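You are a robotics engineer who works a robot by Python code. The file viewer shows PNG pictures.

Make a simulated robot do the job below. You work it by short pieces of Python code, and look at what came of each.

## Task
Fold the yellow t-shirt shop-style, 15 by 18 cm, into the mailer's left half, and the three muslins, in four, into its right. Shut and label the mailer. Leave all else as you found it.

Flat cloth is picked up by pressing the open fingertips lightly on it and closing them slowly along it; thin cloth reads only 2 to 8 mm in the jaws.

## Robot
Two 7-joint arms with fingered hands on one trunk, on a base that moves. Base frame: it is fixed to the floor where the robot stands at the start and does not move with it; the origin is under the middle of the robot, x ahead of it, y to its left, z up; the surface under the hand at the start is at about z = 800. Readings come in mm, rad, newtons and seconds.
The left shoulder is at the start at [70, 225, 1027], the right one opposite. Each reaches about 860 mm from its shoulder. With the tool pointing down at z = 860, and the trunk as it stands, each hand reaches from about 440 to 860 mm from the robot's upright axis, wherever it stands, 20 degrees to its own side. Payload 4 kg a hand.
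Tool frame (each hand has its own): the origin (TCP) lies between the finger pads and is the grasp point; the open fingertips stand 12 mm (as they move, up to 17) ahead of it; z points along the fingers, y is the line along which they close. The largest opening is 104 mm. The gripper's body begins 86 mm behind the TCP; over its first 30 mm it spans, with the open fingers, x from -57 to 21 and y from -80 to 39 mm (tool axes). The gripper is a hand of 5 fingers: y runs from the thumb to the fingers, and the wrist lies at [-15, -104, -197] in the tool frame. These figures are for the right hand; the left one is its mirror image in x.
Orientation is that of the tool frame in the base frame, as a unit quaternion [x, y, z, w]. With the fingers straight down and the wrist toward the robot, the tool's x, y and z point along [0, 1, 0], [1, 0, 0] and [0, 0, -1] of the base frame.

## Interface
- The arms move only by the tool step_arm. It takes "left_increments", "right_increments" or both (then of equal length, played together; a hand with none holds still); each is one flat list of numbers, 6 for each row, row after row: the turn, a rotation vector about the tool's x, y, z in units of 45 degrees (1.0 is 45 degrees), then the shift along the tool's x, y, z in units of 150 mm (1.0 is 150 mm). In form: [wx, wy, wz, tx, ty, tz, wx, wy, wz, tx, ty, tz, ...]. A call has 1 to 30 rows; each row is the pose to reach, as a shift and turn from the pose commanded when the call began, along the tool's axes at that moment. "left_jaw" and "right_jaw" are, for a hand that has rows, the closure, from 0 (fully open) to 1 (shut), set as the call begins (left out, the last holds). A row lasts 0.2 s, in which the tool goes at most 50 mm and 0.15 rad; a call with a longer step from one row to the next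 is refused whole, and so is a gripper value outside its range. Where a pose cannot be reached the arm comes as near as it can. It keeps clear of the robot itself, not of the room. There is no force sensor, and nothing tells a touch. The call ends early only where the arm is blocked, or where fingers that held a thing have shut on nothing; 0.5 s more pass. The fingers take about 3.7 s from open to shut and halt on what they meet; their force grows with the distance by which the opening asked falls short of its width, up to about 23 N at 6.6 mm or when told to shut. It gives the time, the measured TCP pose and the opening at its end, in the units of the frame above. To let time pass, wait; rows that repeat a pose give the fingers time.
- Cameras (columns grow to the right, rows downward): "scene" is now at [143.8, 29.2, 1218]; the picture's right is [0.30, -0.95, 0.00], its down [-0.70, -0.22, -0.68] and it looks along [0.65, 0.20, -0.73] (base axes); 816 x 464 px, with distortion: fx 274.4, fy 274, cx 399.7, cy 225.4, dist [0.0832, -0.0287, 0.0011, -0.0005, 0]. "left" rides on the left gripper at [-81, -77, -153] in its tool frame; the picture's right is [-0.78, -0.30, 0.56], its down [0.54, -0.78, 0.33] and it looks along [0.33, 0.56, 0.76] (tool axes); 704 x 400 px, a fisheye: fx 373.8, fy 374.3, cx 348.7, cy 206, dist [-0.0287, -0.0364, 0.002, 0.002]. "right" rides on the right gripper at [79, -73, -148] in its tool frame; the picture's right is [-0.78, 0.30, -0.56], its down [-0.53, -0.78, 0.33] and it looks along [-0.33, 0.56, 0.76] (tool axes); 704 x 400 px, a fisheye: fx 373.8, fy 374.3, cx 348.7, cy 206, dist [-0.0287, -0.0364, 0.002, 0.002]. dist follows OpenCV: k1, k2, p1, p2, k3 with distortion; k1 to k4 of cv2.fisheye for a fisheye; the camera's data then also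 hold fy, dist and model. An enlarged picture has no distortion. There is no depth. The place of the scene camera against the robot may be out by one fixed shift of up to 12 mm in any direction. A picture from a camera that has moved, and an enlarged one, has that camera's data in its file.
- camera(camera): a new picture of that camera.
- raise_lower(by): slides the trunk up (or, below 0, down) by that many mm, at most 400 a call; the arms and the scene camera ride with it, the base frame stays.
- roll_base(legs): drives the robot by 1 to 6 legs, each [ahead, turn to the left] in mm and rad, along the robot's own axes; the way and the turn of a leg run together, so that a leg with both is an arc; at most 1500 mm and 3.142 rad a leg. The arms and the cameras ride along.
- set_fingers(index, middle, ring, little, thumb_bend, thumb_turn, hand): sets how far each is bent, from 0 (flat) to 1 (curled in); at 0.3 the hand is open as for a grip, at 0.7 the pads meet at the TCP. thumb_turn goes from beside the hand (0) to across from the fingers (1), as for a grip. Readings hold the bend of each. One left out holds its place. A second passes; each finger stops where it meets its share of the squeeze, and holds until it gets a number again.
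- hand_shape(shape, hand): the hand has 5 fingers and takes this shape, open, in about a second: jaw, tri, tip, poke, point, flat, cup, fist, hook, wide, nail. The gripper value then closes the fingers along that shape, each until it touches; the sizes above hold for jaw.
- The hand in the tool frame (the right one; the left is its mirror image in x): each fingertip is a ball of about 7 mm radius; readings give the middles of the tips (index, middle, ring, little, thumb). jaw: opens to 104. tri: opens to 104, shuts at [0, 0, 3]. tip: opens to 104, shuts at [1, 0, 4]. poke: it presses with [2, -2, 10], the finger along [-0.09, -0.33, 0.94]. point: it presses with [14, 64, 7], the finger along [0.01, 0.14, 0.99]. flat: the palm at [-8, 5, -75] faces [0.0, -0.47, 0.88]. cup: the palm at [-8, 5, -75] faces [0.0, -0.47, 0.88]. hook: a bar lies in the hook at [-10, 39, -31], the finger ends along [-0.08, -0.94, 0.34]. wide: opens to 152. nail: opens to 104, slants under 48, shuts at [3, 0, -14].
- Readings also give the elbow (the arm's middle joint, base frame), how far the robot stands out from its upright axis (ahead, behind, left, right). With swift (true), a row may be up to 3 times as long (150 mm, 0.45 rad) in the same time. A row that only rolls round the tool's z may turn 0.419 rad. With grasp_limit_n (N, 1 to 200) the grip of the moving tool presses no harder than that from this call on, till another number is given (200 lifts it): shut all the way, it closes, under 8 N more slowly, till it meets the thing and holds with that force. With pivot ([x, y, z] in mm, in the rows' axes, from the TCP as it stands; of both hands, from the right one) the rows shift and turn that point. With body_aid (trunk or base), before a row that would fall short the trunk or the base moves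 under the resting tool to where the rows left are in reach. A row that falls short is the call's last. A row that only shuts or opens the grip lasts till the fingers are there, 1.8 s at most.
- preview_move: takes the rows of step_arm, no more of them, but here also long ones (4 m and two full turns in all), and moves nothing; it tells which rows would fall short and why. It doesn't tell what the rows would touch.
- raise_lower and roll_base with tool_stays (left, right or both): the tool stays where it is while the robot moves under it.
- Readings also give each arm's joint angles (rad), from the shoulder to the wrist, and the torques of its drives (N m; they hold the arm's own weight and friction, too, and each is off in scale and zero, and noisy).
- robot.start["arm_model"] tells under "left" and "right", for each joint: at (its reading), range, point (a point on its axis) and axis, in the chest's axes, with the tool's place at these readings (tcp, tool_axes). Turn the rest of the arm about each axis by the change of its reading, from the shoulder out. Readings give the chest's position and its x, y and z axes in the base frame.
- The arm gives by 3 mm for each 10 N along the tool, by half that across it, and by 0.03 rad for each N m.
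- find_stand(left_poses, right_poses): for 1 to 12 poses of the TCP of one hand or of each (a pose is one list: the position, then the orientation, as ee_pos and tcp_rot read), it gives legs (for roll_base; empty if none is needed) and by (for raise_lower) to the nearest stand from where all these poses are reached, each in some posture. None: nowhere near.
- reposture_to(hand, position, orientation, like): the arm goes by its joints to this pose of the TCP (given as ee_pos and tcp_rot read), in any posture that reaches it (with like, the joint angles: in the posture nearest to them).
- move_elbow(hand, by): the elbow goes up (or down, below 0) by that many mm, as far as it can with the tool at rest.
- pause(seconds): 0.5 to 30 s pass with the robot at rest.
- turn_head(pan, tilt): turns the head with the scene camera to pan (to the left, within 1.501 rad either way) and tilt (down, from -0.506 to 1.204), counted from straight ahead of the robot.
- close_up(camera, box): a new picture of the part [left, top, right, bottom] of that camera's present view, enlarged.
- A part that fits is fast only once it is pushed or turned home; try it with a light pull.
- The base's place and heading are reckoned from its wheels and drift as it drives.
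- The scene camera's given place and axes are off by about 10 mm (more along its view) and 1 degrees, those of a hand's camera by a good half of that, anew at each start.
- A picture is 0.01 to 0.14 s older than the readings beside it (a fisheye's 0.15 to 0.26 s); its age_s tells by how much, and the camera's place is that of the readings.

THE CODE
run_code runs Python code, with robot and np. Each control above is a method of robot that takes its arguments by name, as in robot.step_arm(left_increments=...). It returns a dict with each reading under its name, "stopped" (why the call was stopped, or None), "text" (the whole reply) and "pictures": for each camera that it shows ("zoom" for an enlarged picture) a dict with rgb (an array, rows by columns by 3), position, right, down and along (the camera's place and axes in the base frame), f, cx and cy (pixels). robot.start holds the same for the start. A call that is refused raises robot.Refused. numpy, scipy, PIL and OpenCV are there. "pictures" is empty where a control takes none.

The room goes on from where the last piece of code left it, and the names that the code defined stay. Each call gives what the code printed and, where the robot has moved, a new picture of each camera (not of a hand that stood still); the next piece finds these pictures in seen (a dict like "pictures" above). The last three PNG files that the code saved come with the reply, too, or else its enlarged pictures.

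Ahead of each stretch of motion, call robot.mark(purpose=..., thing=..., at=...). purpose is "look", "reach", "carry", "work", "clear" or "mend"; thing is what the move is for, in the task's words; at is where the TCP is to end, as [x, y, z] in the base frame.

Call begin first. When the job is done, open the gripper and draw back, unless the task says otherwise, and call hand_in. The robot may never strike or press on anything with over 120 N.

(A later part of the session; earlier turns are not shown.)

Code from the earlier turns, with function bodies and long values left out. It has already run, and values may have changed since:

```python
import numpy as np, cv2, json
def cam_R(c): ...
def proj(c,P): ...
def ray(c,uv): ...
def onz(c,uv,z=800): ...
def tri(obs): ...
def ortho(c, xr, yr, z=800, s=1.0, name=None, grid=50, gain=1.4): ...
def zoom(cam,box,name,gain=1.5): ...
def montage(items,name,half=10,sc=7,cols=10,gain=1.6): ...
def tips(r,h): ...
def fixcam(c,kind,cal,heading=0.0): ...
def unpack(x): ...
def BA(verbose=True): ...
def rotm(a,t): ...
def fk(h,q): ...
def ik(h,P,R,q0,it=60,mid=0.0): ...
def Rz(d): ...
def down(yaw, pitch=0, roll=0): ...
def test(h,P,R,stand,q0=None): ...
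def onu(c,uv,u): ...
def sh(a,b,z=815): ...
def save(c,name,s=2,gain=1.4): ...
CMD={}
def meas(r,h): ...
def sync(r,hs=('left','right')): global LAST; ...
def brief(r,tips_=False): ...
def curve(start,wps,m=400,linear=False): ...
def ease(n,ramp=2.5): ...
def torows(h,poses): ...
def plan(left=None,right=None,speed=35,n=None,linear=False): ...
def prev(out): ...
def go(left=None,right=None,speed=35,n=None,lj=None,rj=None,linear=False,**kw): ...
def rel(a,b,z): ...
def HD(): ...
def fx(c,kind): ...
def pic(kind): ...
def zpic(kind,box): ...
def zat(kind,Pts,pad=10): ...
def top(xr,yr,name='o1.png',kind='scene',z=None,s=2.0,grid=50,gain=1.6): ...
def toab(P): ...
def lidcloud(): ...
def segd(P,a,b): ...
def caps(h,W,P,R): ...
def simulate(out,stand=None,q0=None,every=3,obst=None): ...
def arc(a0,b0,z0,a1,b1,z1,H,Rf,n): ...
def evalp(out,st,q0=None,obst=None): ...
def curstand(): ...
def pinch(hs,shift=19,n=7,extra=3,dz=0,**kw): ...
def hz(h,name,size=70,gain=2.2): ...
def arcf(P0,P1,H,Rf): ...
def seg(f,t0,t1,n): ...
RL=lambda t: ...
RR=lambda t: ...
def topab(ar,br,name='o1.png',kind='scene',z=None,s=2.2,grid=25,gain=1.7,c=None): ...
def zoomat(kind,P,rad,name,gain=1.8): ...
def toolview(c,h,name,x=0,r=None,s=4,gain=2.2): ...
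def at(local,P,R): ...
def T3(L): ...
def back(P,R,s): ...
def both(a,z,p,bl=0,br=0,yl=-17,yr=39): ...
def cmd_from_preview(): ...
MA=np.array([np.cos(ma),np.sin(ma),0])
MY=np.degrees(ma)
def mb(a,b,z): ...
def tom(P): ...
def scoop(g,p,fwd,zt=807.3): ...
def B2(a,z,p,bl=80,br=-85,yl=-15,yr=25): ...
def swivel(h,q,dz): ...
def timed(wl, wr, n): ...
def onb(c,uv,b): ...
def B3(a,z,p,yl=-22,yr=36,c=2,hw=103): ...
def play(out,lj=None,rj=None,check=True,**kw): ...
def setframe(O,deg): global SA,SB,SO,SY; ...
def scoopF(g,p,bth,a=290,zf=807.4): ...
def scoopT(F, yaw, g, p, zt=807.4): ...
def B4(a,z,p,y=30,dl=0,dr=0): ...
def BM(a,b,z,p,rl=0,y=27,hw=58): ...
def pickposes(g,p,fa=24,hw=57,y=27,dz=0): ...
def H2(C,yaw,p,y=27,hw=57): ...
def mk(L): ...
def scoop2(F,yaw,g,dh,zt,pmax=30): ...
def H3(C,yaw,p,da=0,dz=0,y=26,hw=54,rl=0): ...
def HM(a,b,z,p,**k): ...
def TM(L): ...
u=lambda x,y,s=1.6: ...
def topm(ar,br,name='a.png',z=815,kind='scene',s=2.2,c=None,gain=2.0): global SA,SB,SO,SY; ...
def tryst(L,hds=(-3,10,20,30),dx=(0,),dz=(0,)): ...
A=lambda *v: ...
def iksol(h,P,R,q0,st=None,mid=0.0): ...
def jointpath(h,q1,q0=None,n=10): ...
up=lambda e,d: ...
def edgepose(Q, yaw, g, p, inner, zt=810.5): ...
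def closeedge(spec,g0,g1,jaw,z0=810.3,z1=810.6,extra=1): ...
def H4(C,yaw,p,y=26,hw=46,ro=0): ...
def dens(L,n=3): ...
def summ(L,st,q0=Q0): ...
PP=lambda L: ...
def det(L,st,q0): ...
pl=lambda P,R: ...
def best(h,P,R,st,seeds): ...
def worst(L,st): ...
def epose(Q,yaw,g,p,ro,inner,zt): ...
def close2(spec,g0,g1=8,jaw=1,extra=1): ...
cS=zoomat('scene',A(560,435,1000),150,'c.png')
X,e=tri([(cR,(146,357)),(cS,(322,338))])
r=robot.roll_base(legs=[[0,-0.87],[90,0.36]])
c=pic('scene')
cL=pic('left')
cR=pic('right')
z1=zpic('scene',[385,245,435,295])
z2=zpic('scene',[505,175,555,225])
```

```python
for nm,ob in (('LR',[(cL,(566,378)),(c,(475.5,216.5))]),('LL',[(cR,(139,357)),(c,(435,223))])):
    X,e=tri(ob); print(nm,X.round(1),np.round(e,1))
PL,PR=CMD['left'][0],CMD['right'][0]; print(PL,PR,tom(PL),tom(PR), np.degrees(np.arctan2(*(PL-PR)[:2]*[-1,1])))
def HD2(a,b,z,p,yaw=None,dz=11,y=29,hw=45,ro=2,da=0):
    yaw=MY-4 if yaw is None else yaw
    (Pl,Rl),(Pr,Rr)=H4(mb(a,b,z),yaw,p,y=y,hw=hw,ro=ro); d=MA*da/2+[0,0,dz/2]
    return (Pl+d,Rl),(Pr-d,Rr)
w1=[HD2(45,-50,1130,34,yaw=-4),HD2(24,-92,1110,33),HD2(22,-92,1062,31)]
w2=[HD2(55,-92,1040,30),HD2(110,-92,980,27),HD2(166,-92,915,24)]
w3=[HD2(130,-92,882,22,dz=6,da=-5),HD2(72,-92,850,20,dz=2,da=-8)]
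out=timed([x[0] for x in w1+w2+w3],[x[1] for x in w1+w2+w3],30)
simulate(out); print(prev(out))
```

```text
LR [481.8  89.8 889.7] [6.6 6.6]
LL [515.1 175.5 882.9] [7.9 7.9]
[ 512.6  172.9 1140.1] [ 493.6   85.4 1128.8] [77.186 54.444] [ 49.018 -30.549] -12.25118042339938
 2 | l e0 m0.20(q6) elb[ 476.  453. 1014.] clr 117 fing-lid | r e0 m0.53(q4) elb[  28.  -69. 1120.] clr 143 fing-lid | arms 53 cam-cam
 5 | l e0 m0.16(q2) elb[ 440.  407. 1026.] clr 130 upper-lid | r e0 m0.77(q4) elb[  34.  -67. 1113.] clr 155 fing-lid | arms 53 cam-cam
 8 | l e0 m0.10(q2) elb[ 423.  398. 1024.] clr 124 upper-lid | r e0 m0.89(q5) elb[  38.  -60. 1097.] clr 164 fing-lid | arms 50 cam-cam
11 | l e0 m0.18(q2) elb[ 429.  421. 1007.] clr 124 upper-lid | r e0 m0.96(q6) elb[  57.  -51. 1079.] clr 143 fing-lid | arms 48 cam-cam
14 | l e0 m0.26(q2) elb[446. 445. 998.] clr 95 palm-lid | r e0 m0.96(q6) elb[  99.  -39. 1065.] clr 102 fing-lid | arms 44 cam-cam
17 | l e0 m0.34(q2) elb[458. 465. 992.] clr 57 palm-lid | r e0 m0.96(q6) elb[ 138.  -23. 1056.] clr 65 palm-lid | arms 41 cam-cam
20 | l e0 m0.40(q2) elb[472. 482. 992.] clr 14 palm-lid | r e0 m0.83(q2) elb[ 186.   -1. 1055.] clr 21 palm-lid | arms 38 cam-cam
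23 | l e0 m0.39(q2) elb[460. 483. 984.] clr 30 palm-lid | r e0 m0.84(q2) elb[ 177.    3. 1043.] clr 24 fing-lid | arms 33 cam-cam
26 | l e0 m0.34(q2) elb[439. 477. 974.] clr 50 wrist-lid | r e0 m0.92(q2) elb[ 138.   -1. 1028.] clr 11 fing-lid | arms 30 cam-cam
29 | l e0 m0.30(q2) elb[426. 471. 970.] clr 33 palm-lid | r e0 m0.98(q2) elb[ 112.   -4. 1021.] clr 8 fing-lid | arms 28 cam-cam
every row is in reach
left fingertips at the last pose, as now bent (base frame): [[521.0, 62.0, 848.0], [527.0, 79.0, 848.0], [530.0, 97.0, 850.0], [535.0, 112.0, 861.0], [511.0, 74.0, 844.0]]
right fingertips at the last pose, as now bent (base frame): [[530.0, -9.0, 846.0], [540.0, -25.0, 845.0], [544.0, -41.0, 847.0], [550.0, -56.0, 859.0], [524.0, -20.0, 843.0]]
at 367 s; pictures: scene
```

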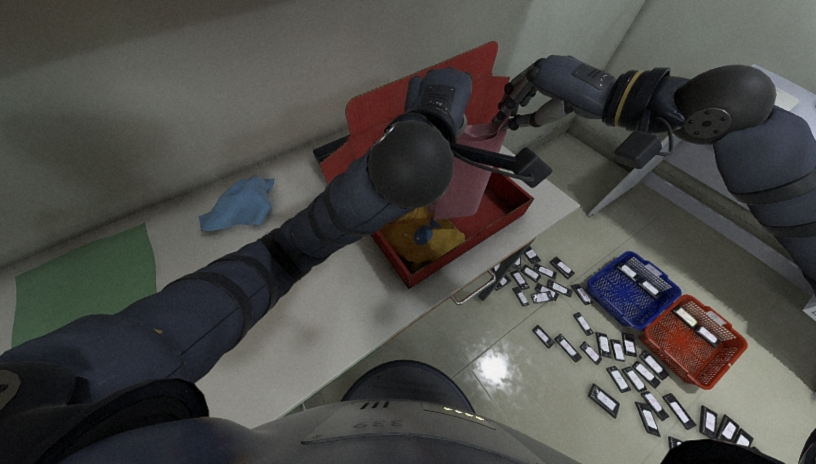

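```python
def HD2(a,b,z,p,yaw=None,dz=14,yl_=26,yr_=38,hw=45,ro=2,da=0):
    yaw=MY-1 if yaw is None else yaw
    C=mb(a,b,z); B=np.array([-np.sin(np.radians(yaw)),np.cos(np.radians(yaw)),0]); d=MA*da/2+[0,0,dz/2]
    return (C+B*hw+d,down(yaw-yl_,p,-ro)),(C-B*hw-d,down(yaw+yr_,p,ro))
w1=[HD2(48,-50,1135,34,yaw=-4,yr_=32),HD2(30,-88,1120,33),HD2(27,-88,1068,31)]
out=timed([x[0] for x in w1],[x[1] for x in w1],13)
r=play(out)
cL=pic('left'); cR=pic('right'); save(cL,'a.png',1.5,2); save(cR,'b.png',1.5,2); cS=zoomat('scene',mb(50,-88,860),130,'c.png',2.2);
```

```text
t=369.8 stopped=None base=[114.0, 466.7, -0.58] chest z=1235.6
 left: [ 474.4   70.8 1074.2] err [ 0.6  0.  -0.8] rot err 0.1 w=0.0 q=[ 1.08 -0.2  -1.33  1.67 -0.2  -2.    1.37] elbow=[487.0, 390.0, 1090.0]
 right: [ 482.6  -18.4 1060.8] err [ 0.8  0.5 -0.2] rot err 0.1 w=0.0 q=[ 0.85  0.83 -0.58  1.42  2.06 -1.26 -1.06] elbow=[77.0, -59.0, 1095.0]
  >> left joints allow a turn about the tool's z of: [3.491, 0.0] | right joints allow a turn about the tool's z of: [3.84, -2.094]
at 370 s; pictures: scene, right, left, a.png, b.png, c.png
```

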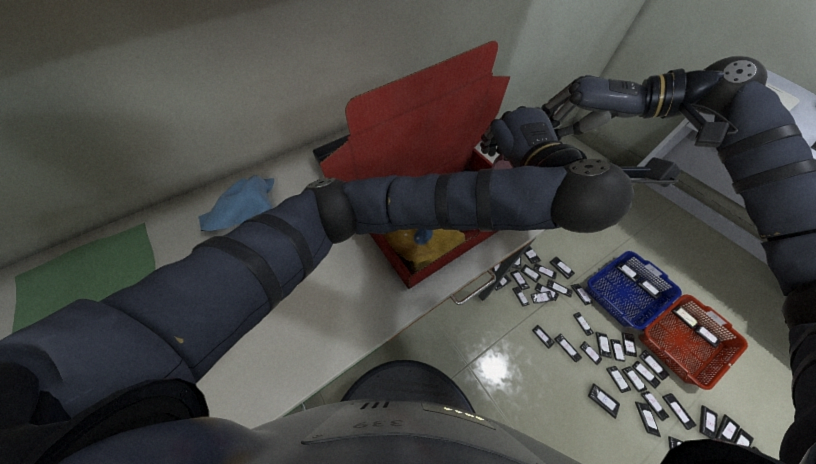

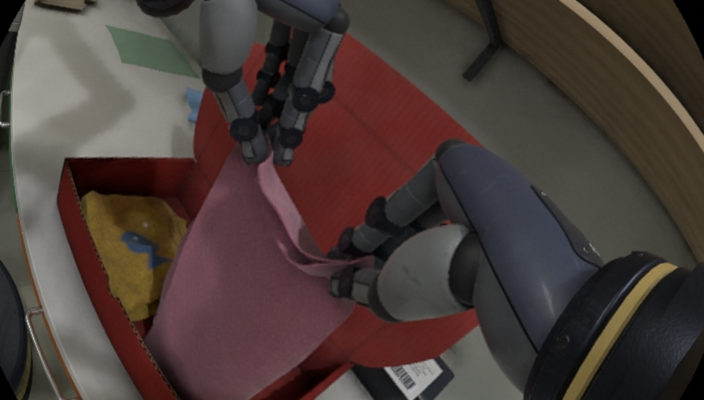

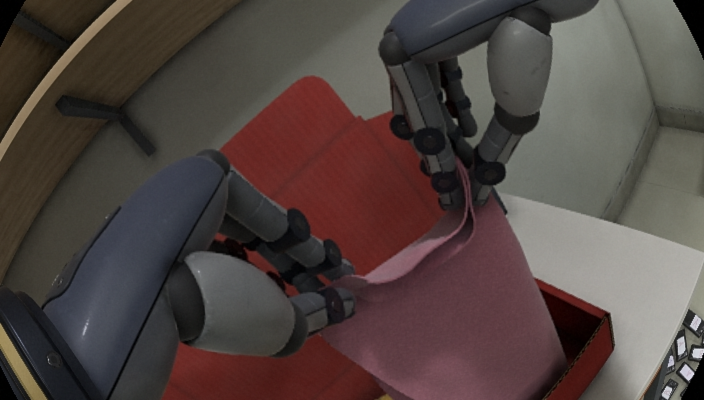

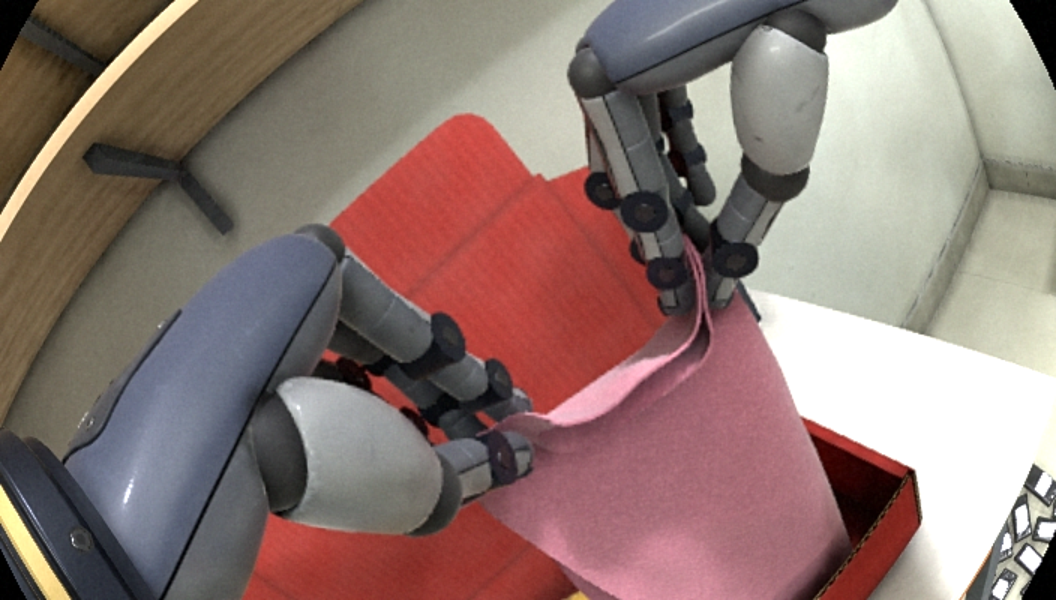

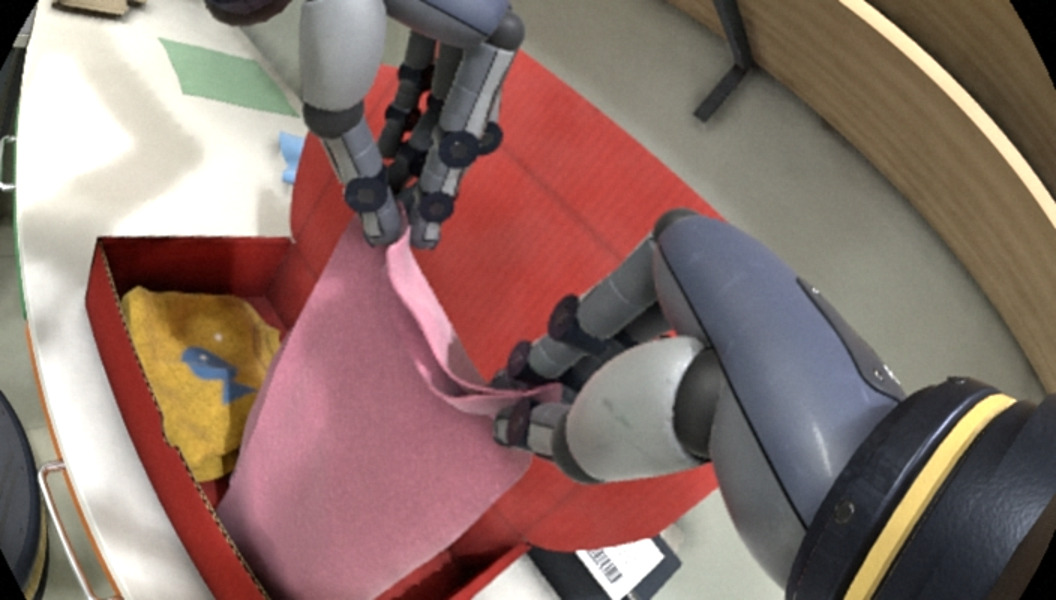

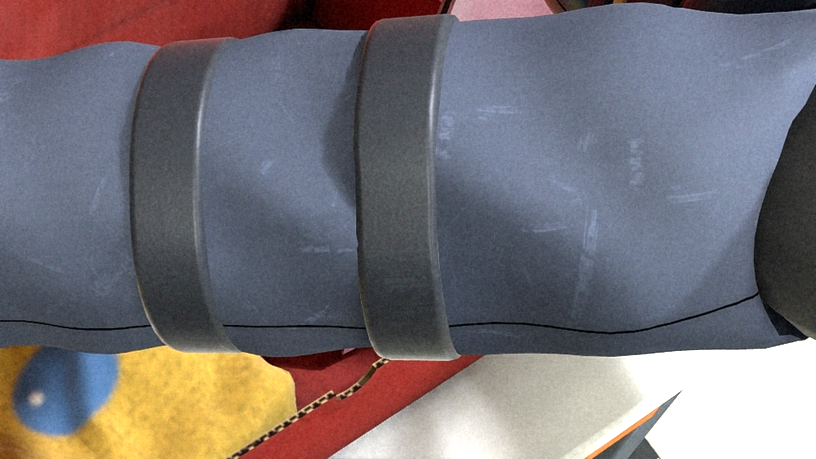

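```python
robot.mark(purpose='work',thing='pink muslin',at=list(map(float,mb(70,-43,850))))
w2=[HD2(42,-88,1056,31),HD2(68,-88,1038,30),HD2(118,-88,982,28,dz=13),HD2(164,-88,922,26,dz=12)]
out=timed([x[0] for x in w2],[x[1] for x in w2],11)
print(evalp(out,curstand())[:2])
r=play(out)
cL=pic('left'); cR=pic('right'); save(cL,'a.png',1.5,2.2); save(cR,'b.png',1.5,2.2); cS=zoomat('scene',mb(100,-88,840),130,'c.png',2.2);
```

```text
({'left': [0, (0.02, 6), (17, 'palm-lid')], 'right': [0, (0.6, 4), (13, 'palm-lid')]}, (55, 'fing-fing'))
t=372.9 stopped=None base=[114.0, 466.7, -0.58] chest z=1235.6
 left: [610.9  85.3 927.2] err [ 0.9  0.  -0.8] rot err 0.3 w=0.0 q=[ 1.09  0.09 -1.52  1.45 -0.01 -1.53  1.64] elbow=[546.0, 465.0, 1082.0]
 right: [618.3  -3.5 915.9] err [ 0.3  0.9 -0.1] rot err 0.3 w=0.0 q=[ 1.03  0.33 -0.73  0.62  1.87 -1.25 -1.46] elbow=[234.0, 8.0, 1086.0]
  >> left joints allow a turn about the tool's z of: [1.571, -1.047] | right joints allow a turn about the tool's z of: [3.316, -0.175]
at 373 s; pictures: scene, right, left, a.png, b.png, c.png
```

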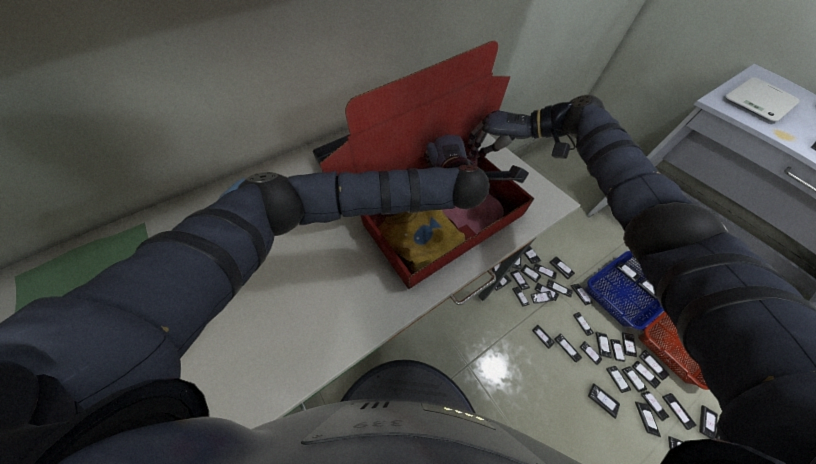

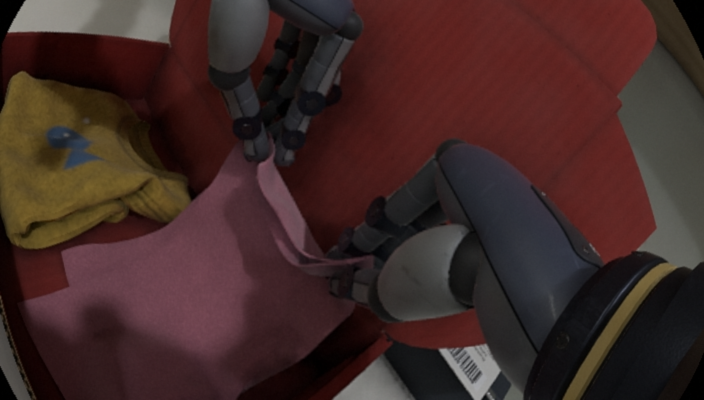

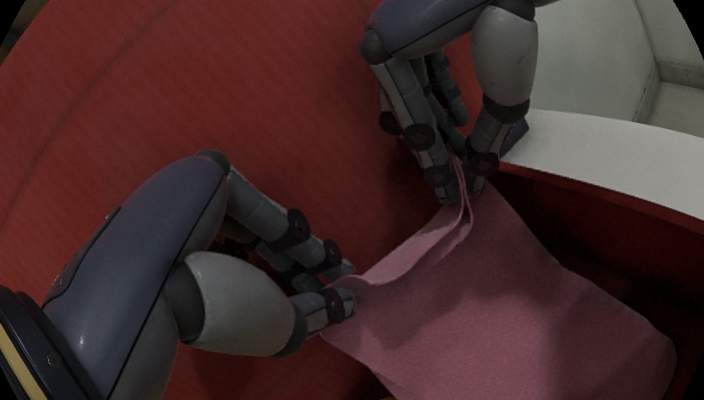

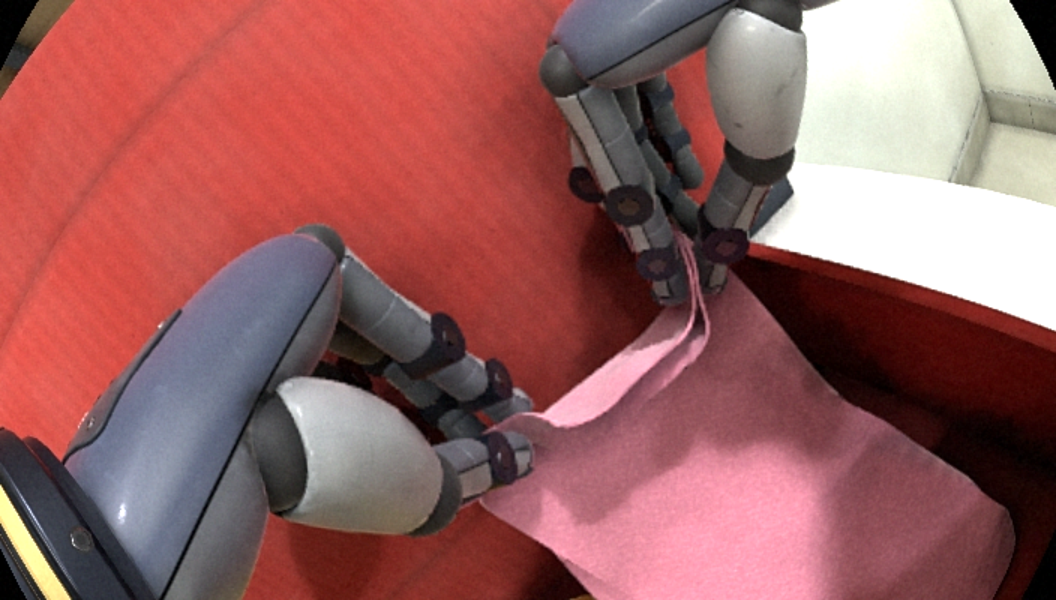

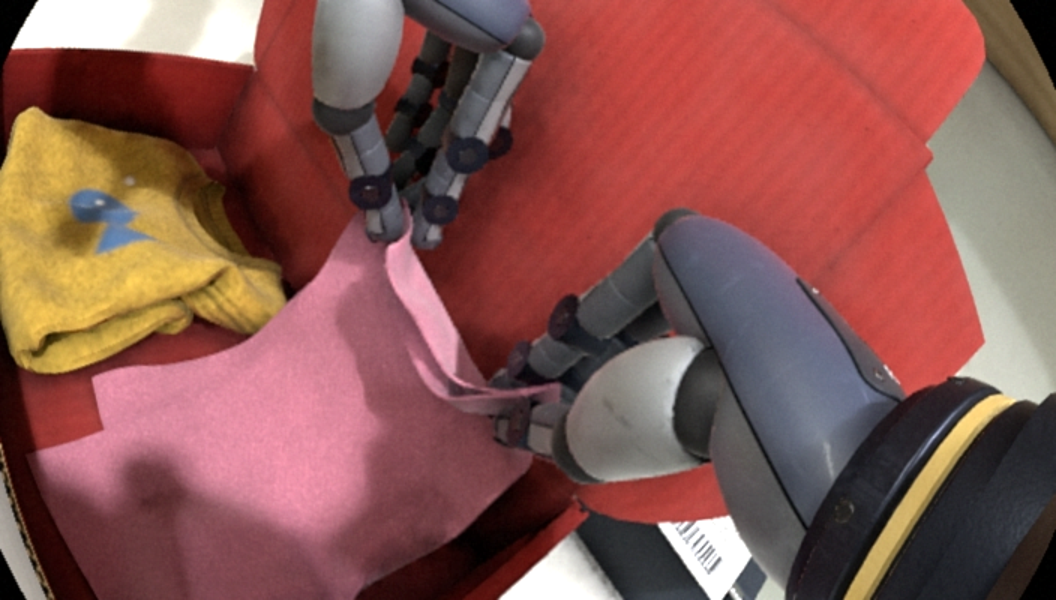

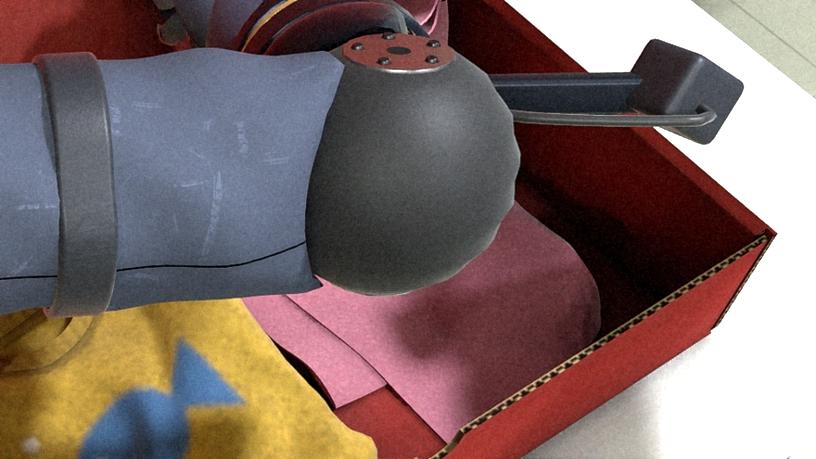

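```python
topm((-10,220),(-190,40),'a.png',z=805,kind='right',s=3,gain=2.4)
topm((-10,220),(-190,40),'b.png',z=805,kind='scene',s=3,gain=2.4)
zoomat('right',mb(60,-30,805),55,'c.png',2.6);
```

```text
at 373 s; pictures: a.png, b.png, c.png
```

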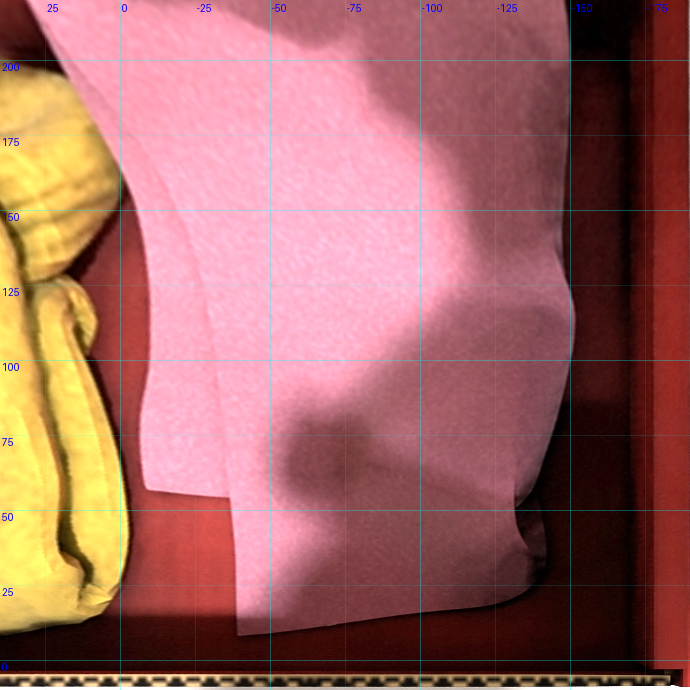

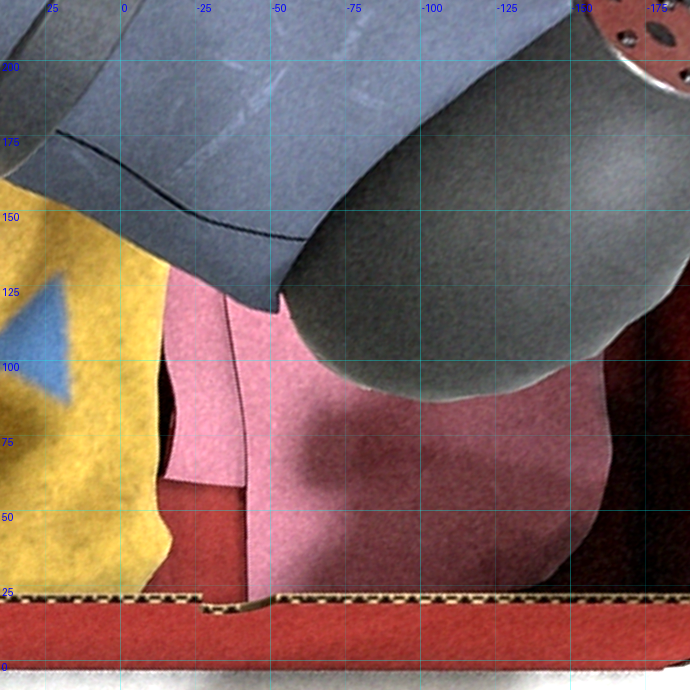

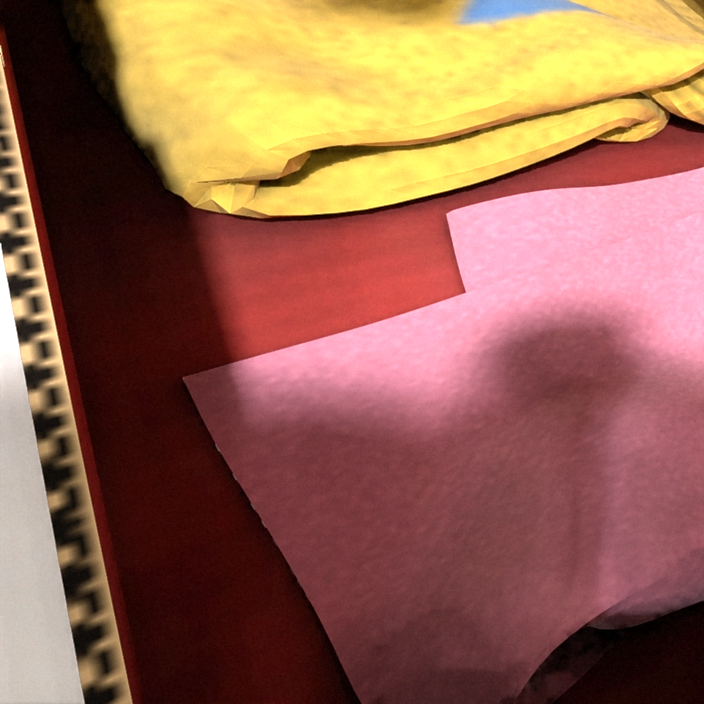

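```python
robot.mark(purpose='mend',thing='pink muslin',at=[415.,665.,835.])
w=[HD2(128,-88,985,30),HD2(85,-80,1065,34,yr_=34),HD2(66,-40,1125,35,yaw=-4,yr_=32),HD2(63,12,1138,35,yaw=-11,yl_=29,yr_=30)]
out=timed([x[0] for x in w],[x[1] for x in w],16)
print(evalp(out,curstand())[:2])
r=play(out)
r=robot.roll_base(legs=[[-90,-0.36],[0,0.89]]); sync(r); brief(r)
c=pic('scene'); save(c,'a.png',2)
```

```text
({'left': [0, (0.06, 6), (20, 'palm-lid')], 'right': [0, (0.42, 4), (15, 'palm-lid')]}, (55, 'cam-cam'))
t=376.6 stopped=None base=[114.0, 466.7, -0.58] chest z=1235.2
 left: [ 511.9  173.1 1144.1] err [ 0.3 -0.3 -0.9] rot err 0.4 w=0.0 q=[ 1.31  0.3  -1.31  2.26  0.18 -1.84  1.37] elbow=[599.0, 512.0, 1158.0]
 right: [ 495.1   85.  1130.7] err [ 0.7 -0.  -0.3] rot err 0.2 w=0.0 q=[ 0.84  0.98 -0.68  2.09  1.42 -0.71 -0.05] elbow=[34.0, -69.0, 1117.0]
  >> left joints allow a turn about the tool's z of: [4.712, -0.175] | right joints allow a turn about the tool's z of: [2.618, -3.142]
t=380.8 stopped=None base=[50.5, 526.9, -0.04] chest z=1235.3
 left: [ 539.7  477.4 1144.2] err [0. 0. 0.] rot err 0.0 w=0.0 q=[ 1.31  0.3  -1.31  2.26  0.17 -1.84  1.37] elbow=[442.0, 814.0, 1157.0]
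 right: [ 569.5  393.3 1130.6] err [0. 0. 0.] rot err 0.0 w=0.0 q=[ 0.84  0.98 -0.68  2.09  1.42 -0.71 -0.05] elbow=[252.0, 27.0, 1117.0]
at 382 s; pictures: scene, right, left, a.png
```

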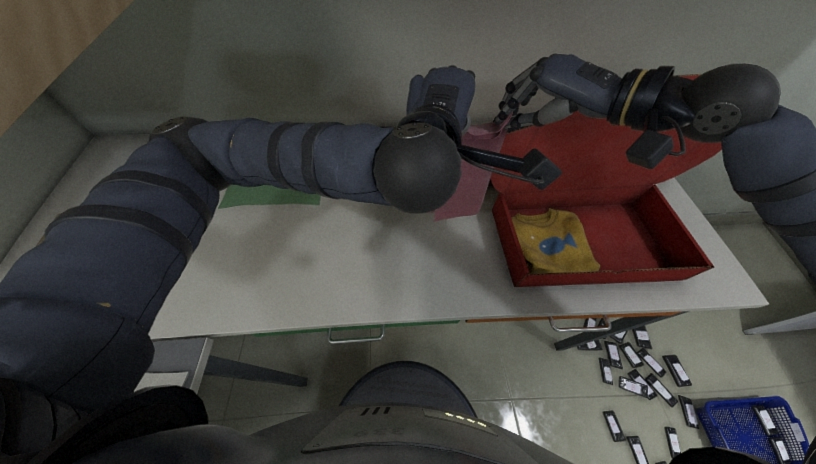

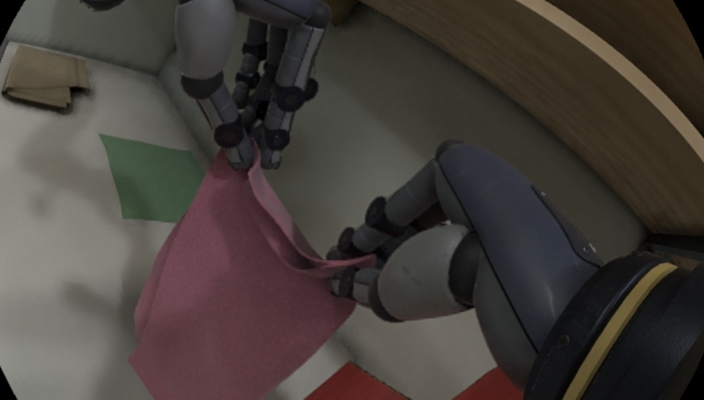

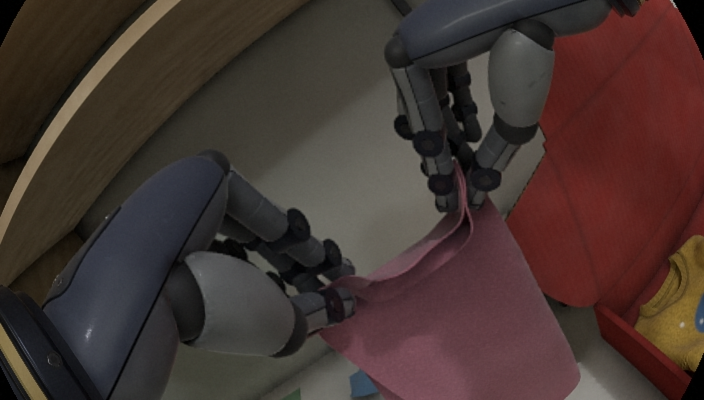

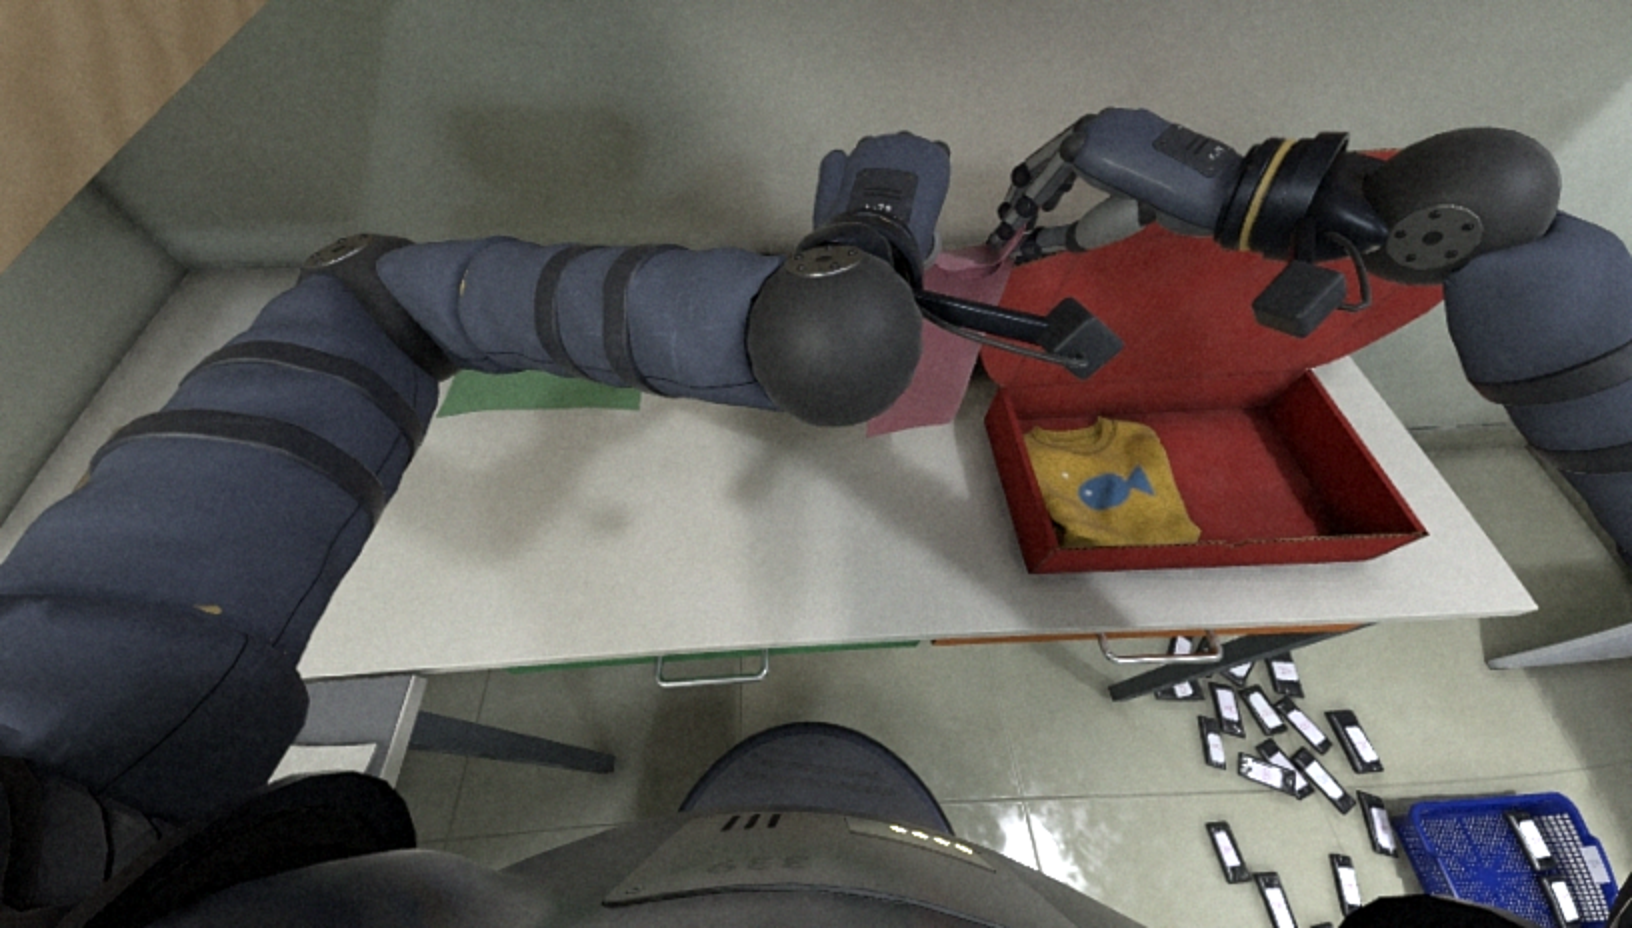

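```python
r=robot.move_elbow(hand='left',by=-150); LAST=r; brief(r)
def HW(C,yaw,p,dz=4,da=0,yl_=27,yr_=34,hw=45,ro=2):
    C=np.array(C,float); B=np.array([-np.sin(np.radians(yaw)),np.cos(np.radians(yaw)),0]); d=np.array([B[1],-B[0],0])*da/2+[0,0,dz/2]
    return (C+B*hw+d,down(yaw-yl_,p,-ro)),(C-B*hw-d,down(yaw+yr_,p,ro))
w=[HW((625,530,1120),14,34,dz=10),HW((700,608,1085),8,34),HW((704,615,1058),6,33),HW((670,614,1030),5,32),HW((570,610,935),5,28),HW((480,604,862),5,24,dz=2,da=-2),HW((432,600,828),5,22,dz=0,da=-4)]
out=timed([x[0] for x in w],[x[1] for x in w],26)
simulate(out); print(prev(out))
```

```text
t=383.4 stopped=None base=[50.5, 526.9, -0.04] chest z=1234.9
 left: [ 539.5  477.5 1144.2] err [-0.2  0.1  0. ] rot err 0.2 w=0.0 q=[ 0.78  0.02 -0.89  2.26 -0.26 -1.82  0.72] elbow=[367.0, 730.0, 1008.0]
 right: [ 569.3  393.2 1130.5] err [-0.2 -0.1 -0.1] rot err 0.0 w=0.0 q=[ 0.84  0.98 -0.68  2.09  1.42 -0.71 -0.05] elbow=[252.0, 27.0, 1116.0]
 2 | l e0 m0.24(q4) elb[357. 767. 998.] clr 153 upper-cab | r e0 m0.50(q4) elb[ 291.   57. 1103.] clr 61 palm-lid | arms 58 fing-fing
 5 | l e0 m0.30(q4) elb[342. 832. 998.] clr 140 upper-cab | r e0 m0.66(q4) elb[ 341.  114. 1090.] clr 56 wrist-lid | arms 58 fing-fing
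 8 | l e0 m0.48(q4) elb[ 327.  886. 1010.] clr 111 fore-cab | r e0 m0.78(q2) elb[ 377.  180. 1084.] clr 67 wrist-lid | arms 57 fing-fing
11 | l e0 m0.59(q4) elb[ 300.  912. 1005.] clr 113 wrist-cab | r e0 m0.70(q2) elb[ 370.  207. 1056.] clr 73 wrist-lid | arms 57 fing-fing
14 | l e0 m0.42(q4) elb[241. 928. 982.] clr 143 wrist-cab | r e0 m0.73(q4) elb[ 329.  190. 1014.] clr 81 wrist-lid | arms 56 cam-cam
17 | l e0 m0.32(q4) elb[180. 934. 966.] clr 178 upper-cab | r e0 m0.61(q4) elb[284. 180. 981.] clr 108 fore-lid | arms 52 cam-cam
20 | l e0 m0.25(q4) elb[116. 933. 961.] clr 192 upper-cab | r e0 m0.52(q4) elb[234. 171. 957.] clr 106 fore-lid | arms 47 cam-cam
23 | l e0 m0.23(q4) elb[ 50. 925. 966.] clr 198 upper-cab | r e0 m0.46(q4) elb[181. 164. 942.] clr 123 fore-lid | arms 41 cam-cam
25 | l e0 m0.23(q4) elb[ 33. 922. 970.] clr 199 upper-cab | r e0 m0.45(q4) elb[166. 162. 940.] clr 131 fore-lid | arms 40 cam-cam
every row is in reach
left fingertips at the last pose, as now bent (base frame): [[430.0, 636.0, 826.0], [434.0, 654.0, 825.0], [436.0, 671.0, 827.0], [440.0, 687.0, 838.0], [419.0, 647.0, 821.0]]
right fingertips at the last pose, as now bent (base frame): [[438.0, 565.0, 825.0], [450.0, 550.0, 824.0], [456.0, 534.0, 826.0], [464.0, 521.0, 838.0], [435.0, 552.0, 821.0]]
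at 384 s; pictures: scene
```

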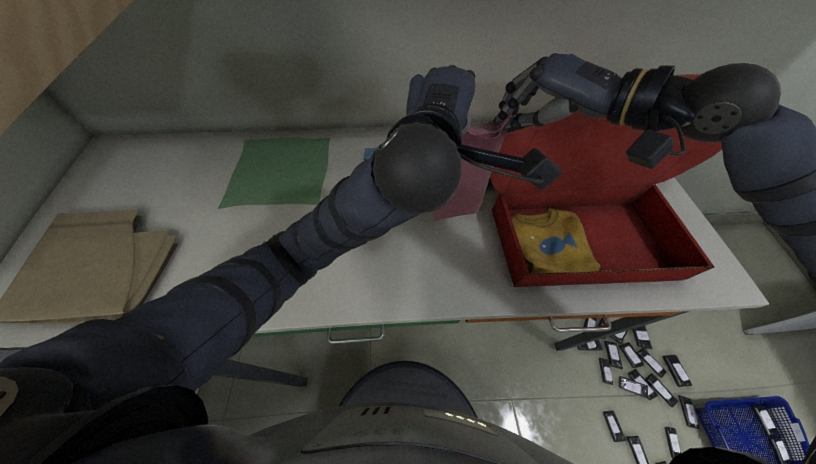

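```python
r=play(out)
setframe(A(412,665,0),5)
topab((-40,320),(-190,60),'a.png',z=803,s=2.4); cL=pic('left'); cR=pic('right'); save(cL,'b.png',1.5,2); save(cR,'c.png',1.5,2)
```

```text
t=389.1 stopped=None base=[50.5, 526.9, -0.04] chest z=1235.0
 left: [425.9 644.8 828. ] err [-0.2  0.1  0. ] rot err 0.2 w=0.0 q=[-0.42  0.58 -0.42  2.28 -0.12 -0.66  0.52] elbow=[37.0, 927.0, 971.0]
 right: [438.3 556.  827.8] err [ 0.4  0.7 -0.2] rot err 0.1 w=0.0 q=[ 0.16  0.46 -1.01  2.07 -0.04 -0.78  0.53] elbow=[161.0, 167.0, 937.0]
  >> left joints allow a turn about the tool's z of: [5.236, -0.698] | right joints allow a turn about the tool's z of: [1.047, -1.047]
at 389 s; pictures: scene, right, left, a.png, b.png, c.png
```

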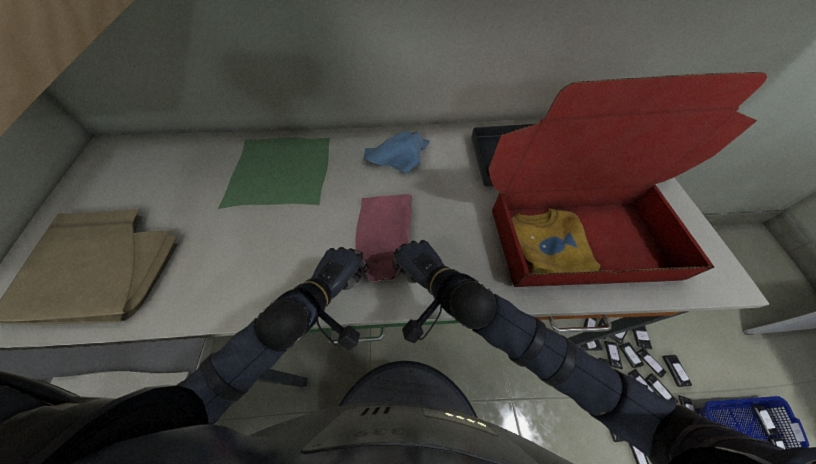

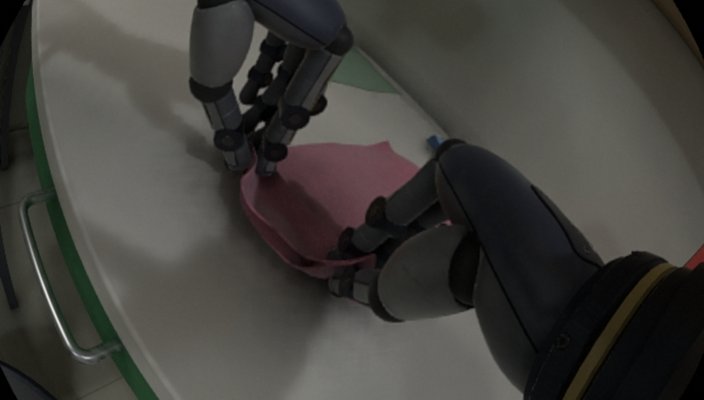

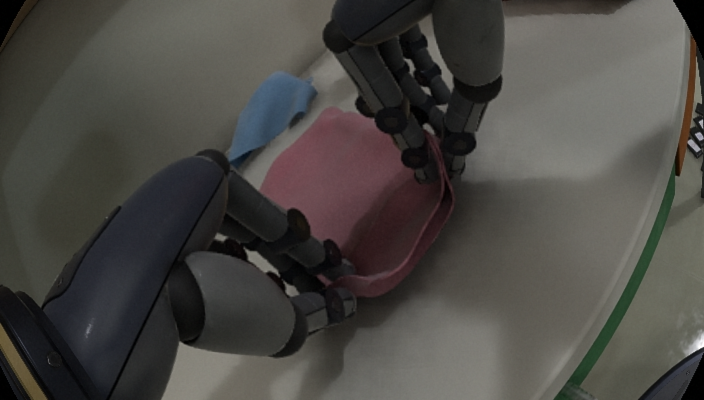

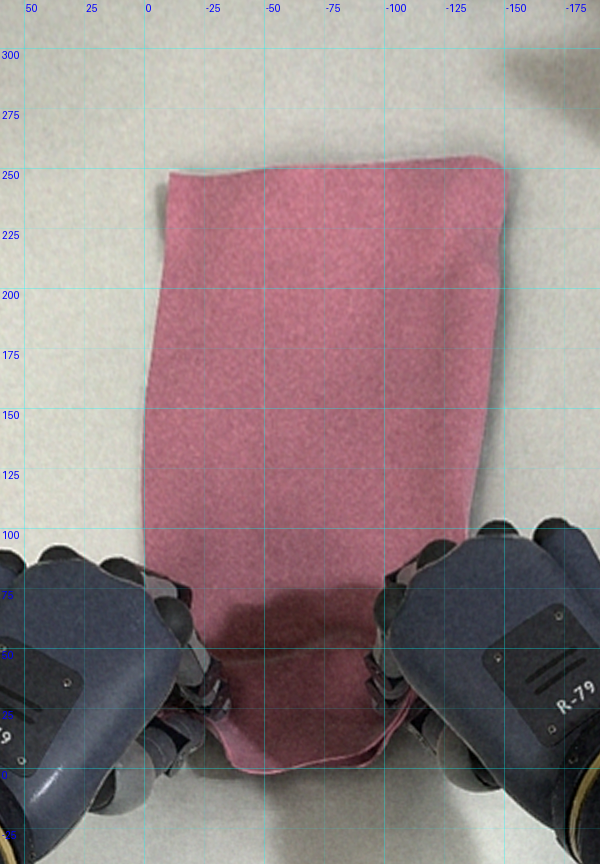

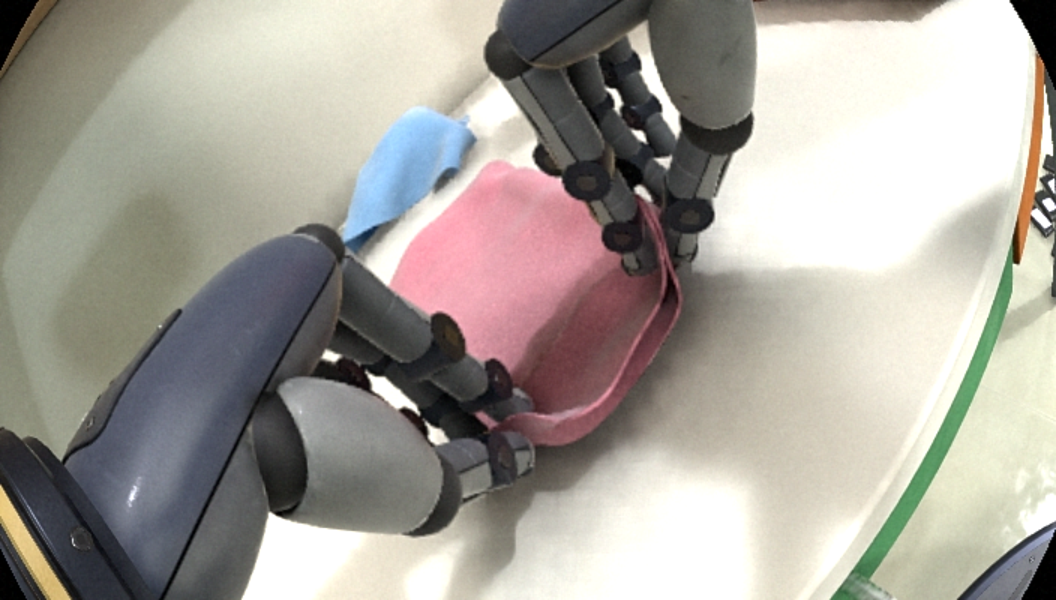

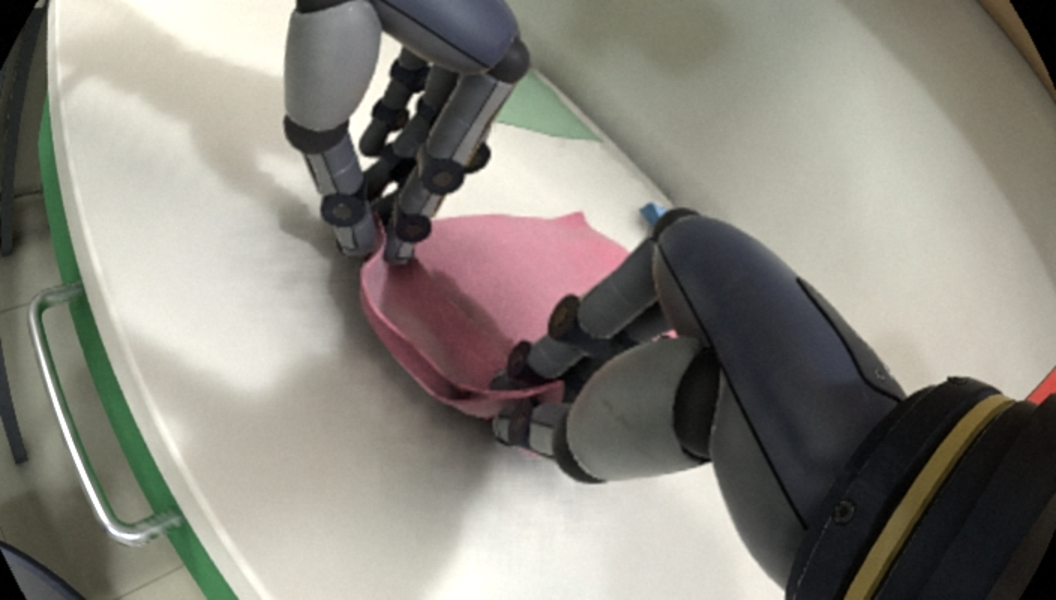

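```python
P,R=CMD['left']
ol=[(P,R)]*2+plan(left=[(P+[-10,6,10],R),(P+[-10,30,40],down(-28,18)),(A(520,735,872),down(-42,14)),(A(620,745,862),down(-58,12))],speed=30)['left']
robot.mark(purpose='mend',thing='pink muslin',at=[640.,700.,812.])
r=play({'left':ol},lj=0.6)
topab((-40,320),(-190,60),'a.png',z=803,s=2.4); cL=pic('left'); cR=pic('right'); save(cL,'b.png',1.5,2); zoomat('right',sh(10,-20,805),60,'c.png',2.2)
```

```text
t=393.2 stopped=None base=[50.5, 526.9, -0.04] chest z=1235.0
 left: [620.7 745.5 862.2] err [0.7 0.5 0.2] rot err 0.2 w=40.9 q=[ 0.61  0.91 -0.79  1.52  1.63 -0.81 -0.82] elbow=[272.0, 995.0, 1067.0]
 right: [438.6 555.9 827.9] err [ 0.7  0.6 -0.1] rot err 0.1 w=0.0 q=[ 0.16  0.46 -1.01  2.07 -0.04 -0.78  0.53] elbow=[161.0, 167.0, 937.0]
  >> left joints allow a turn about the tool's z of: [2.443, -2.443]
at 393 s; pictures: scene, left, a.png, b.png, c.png
```

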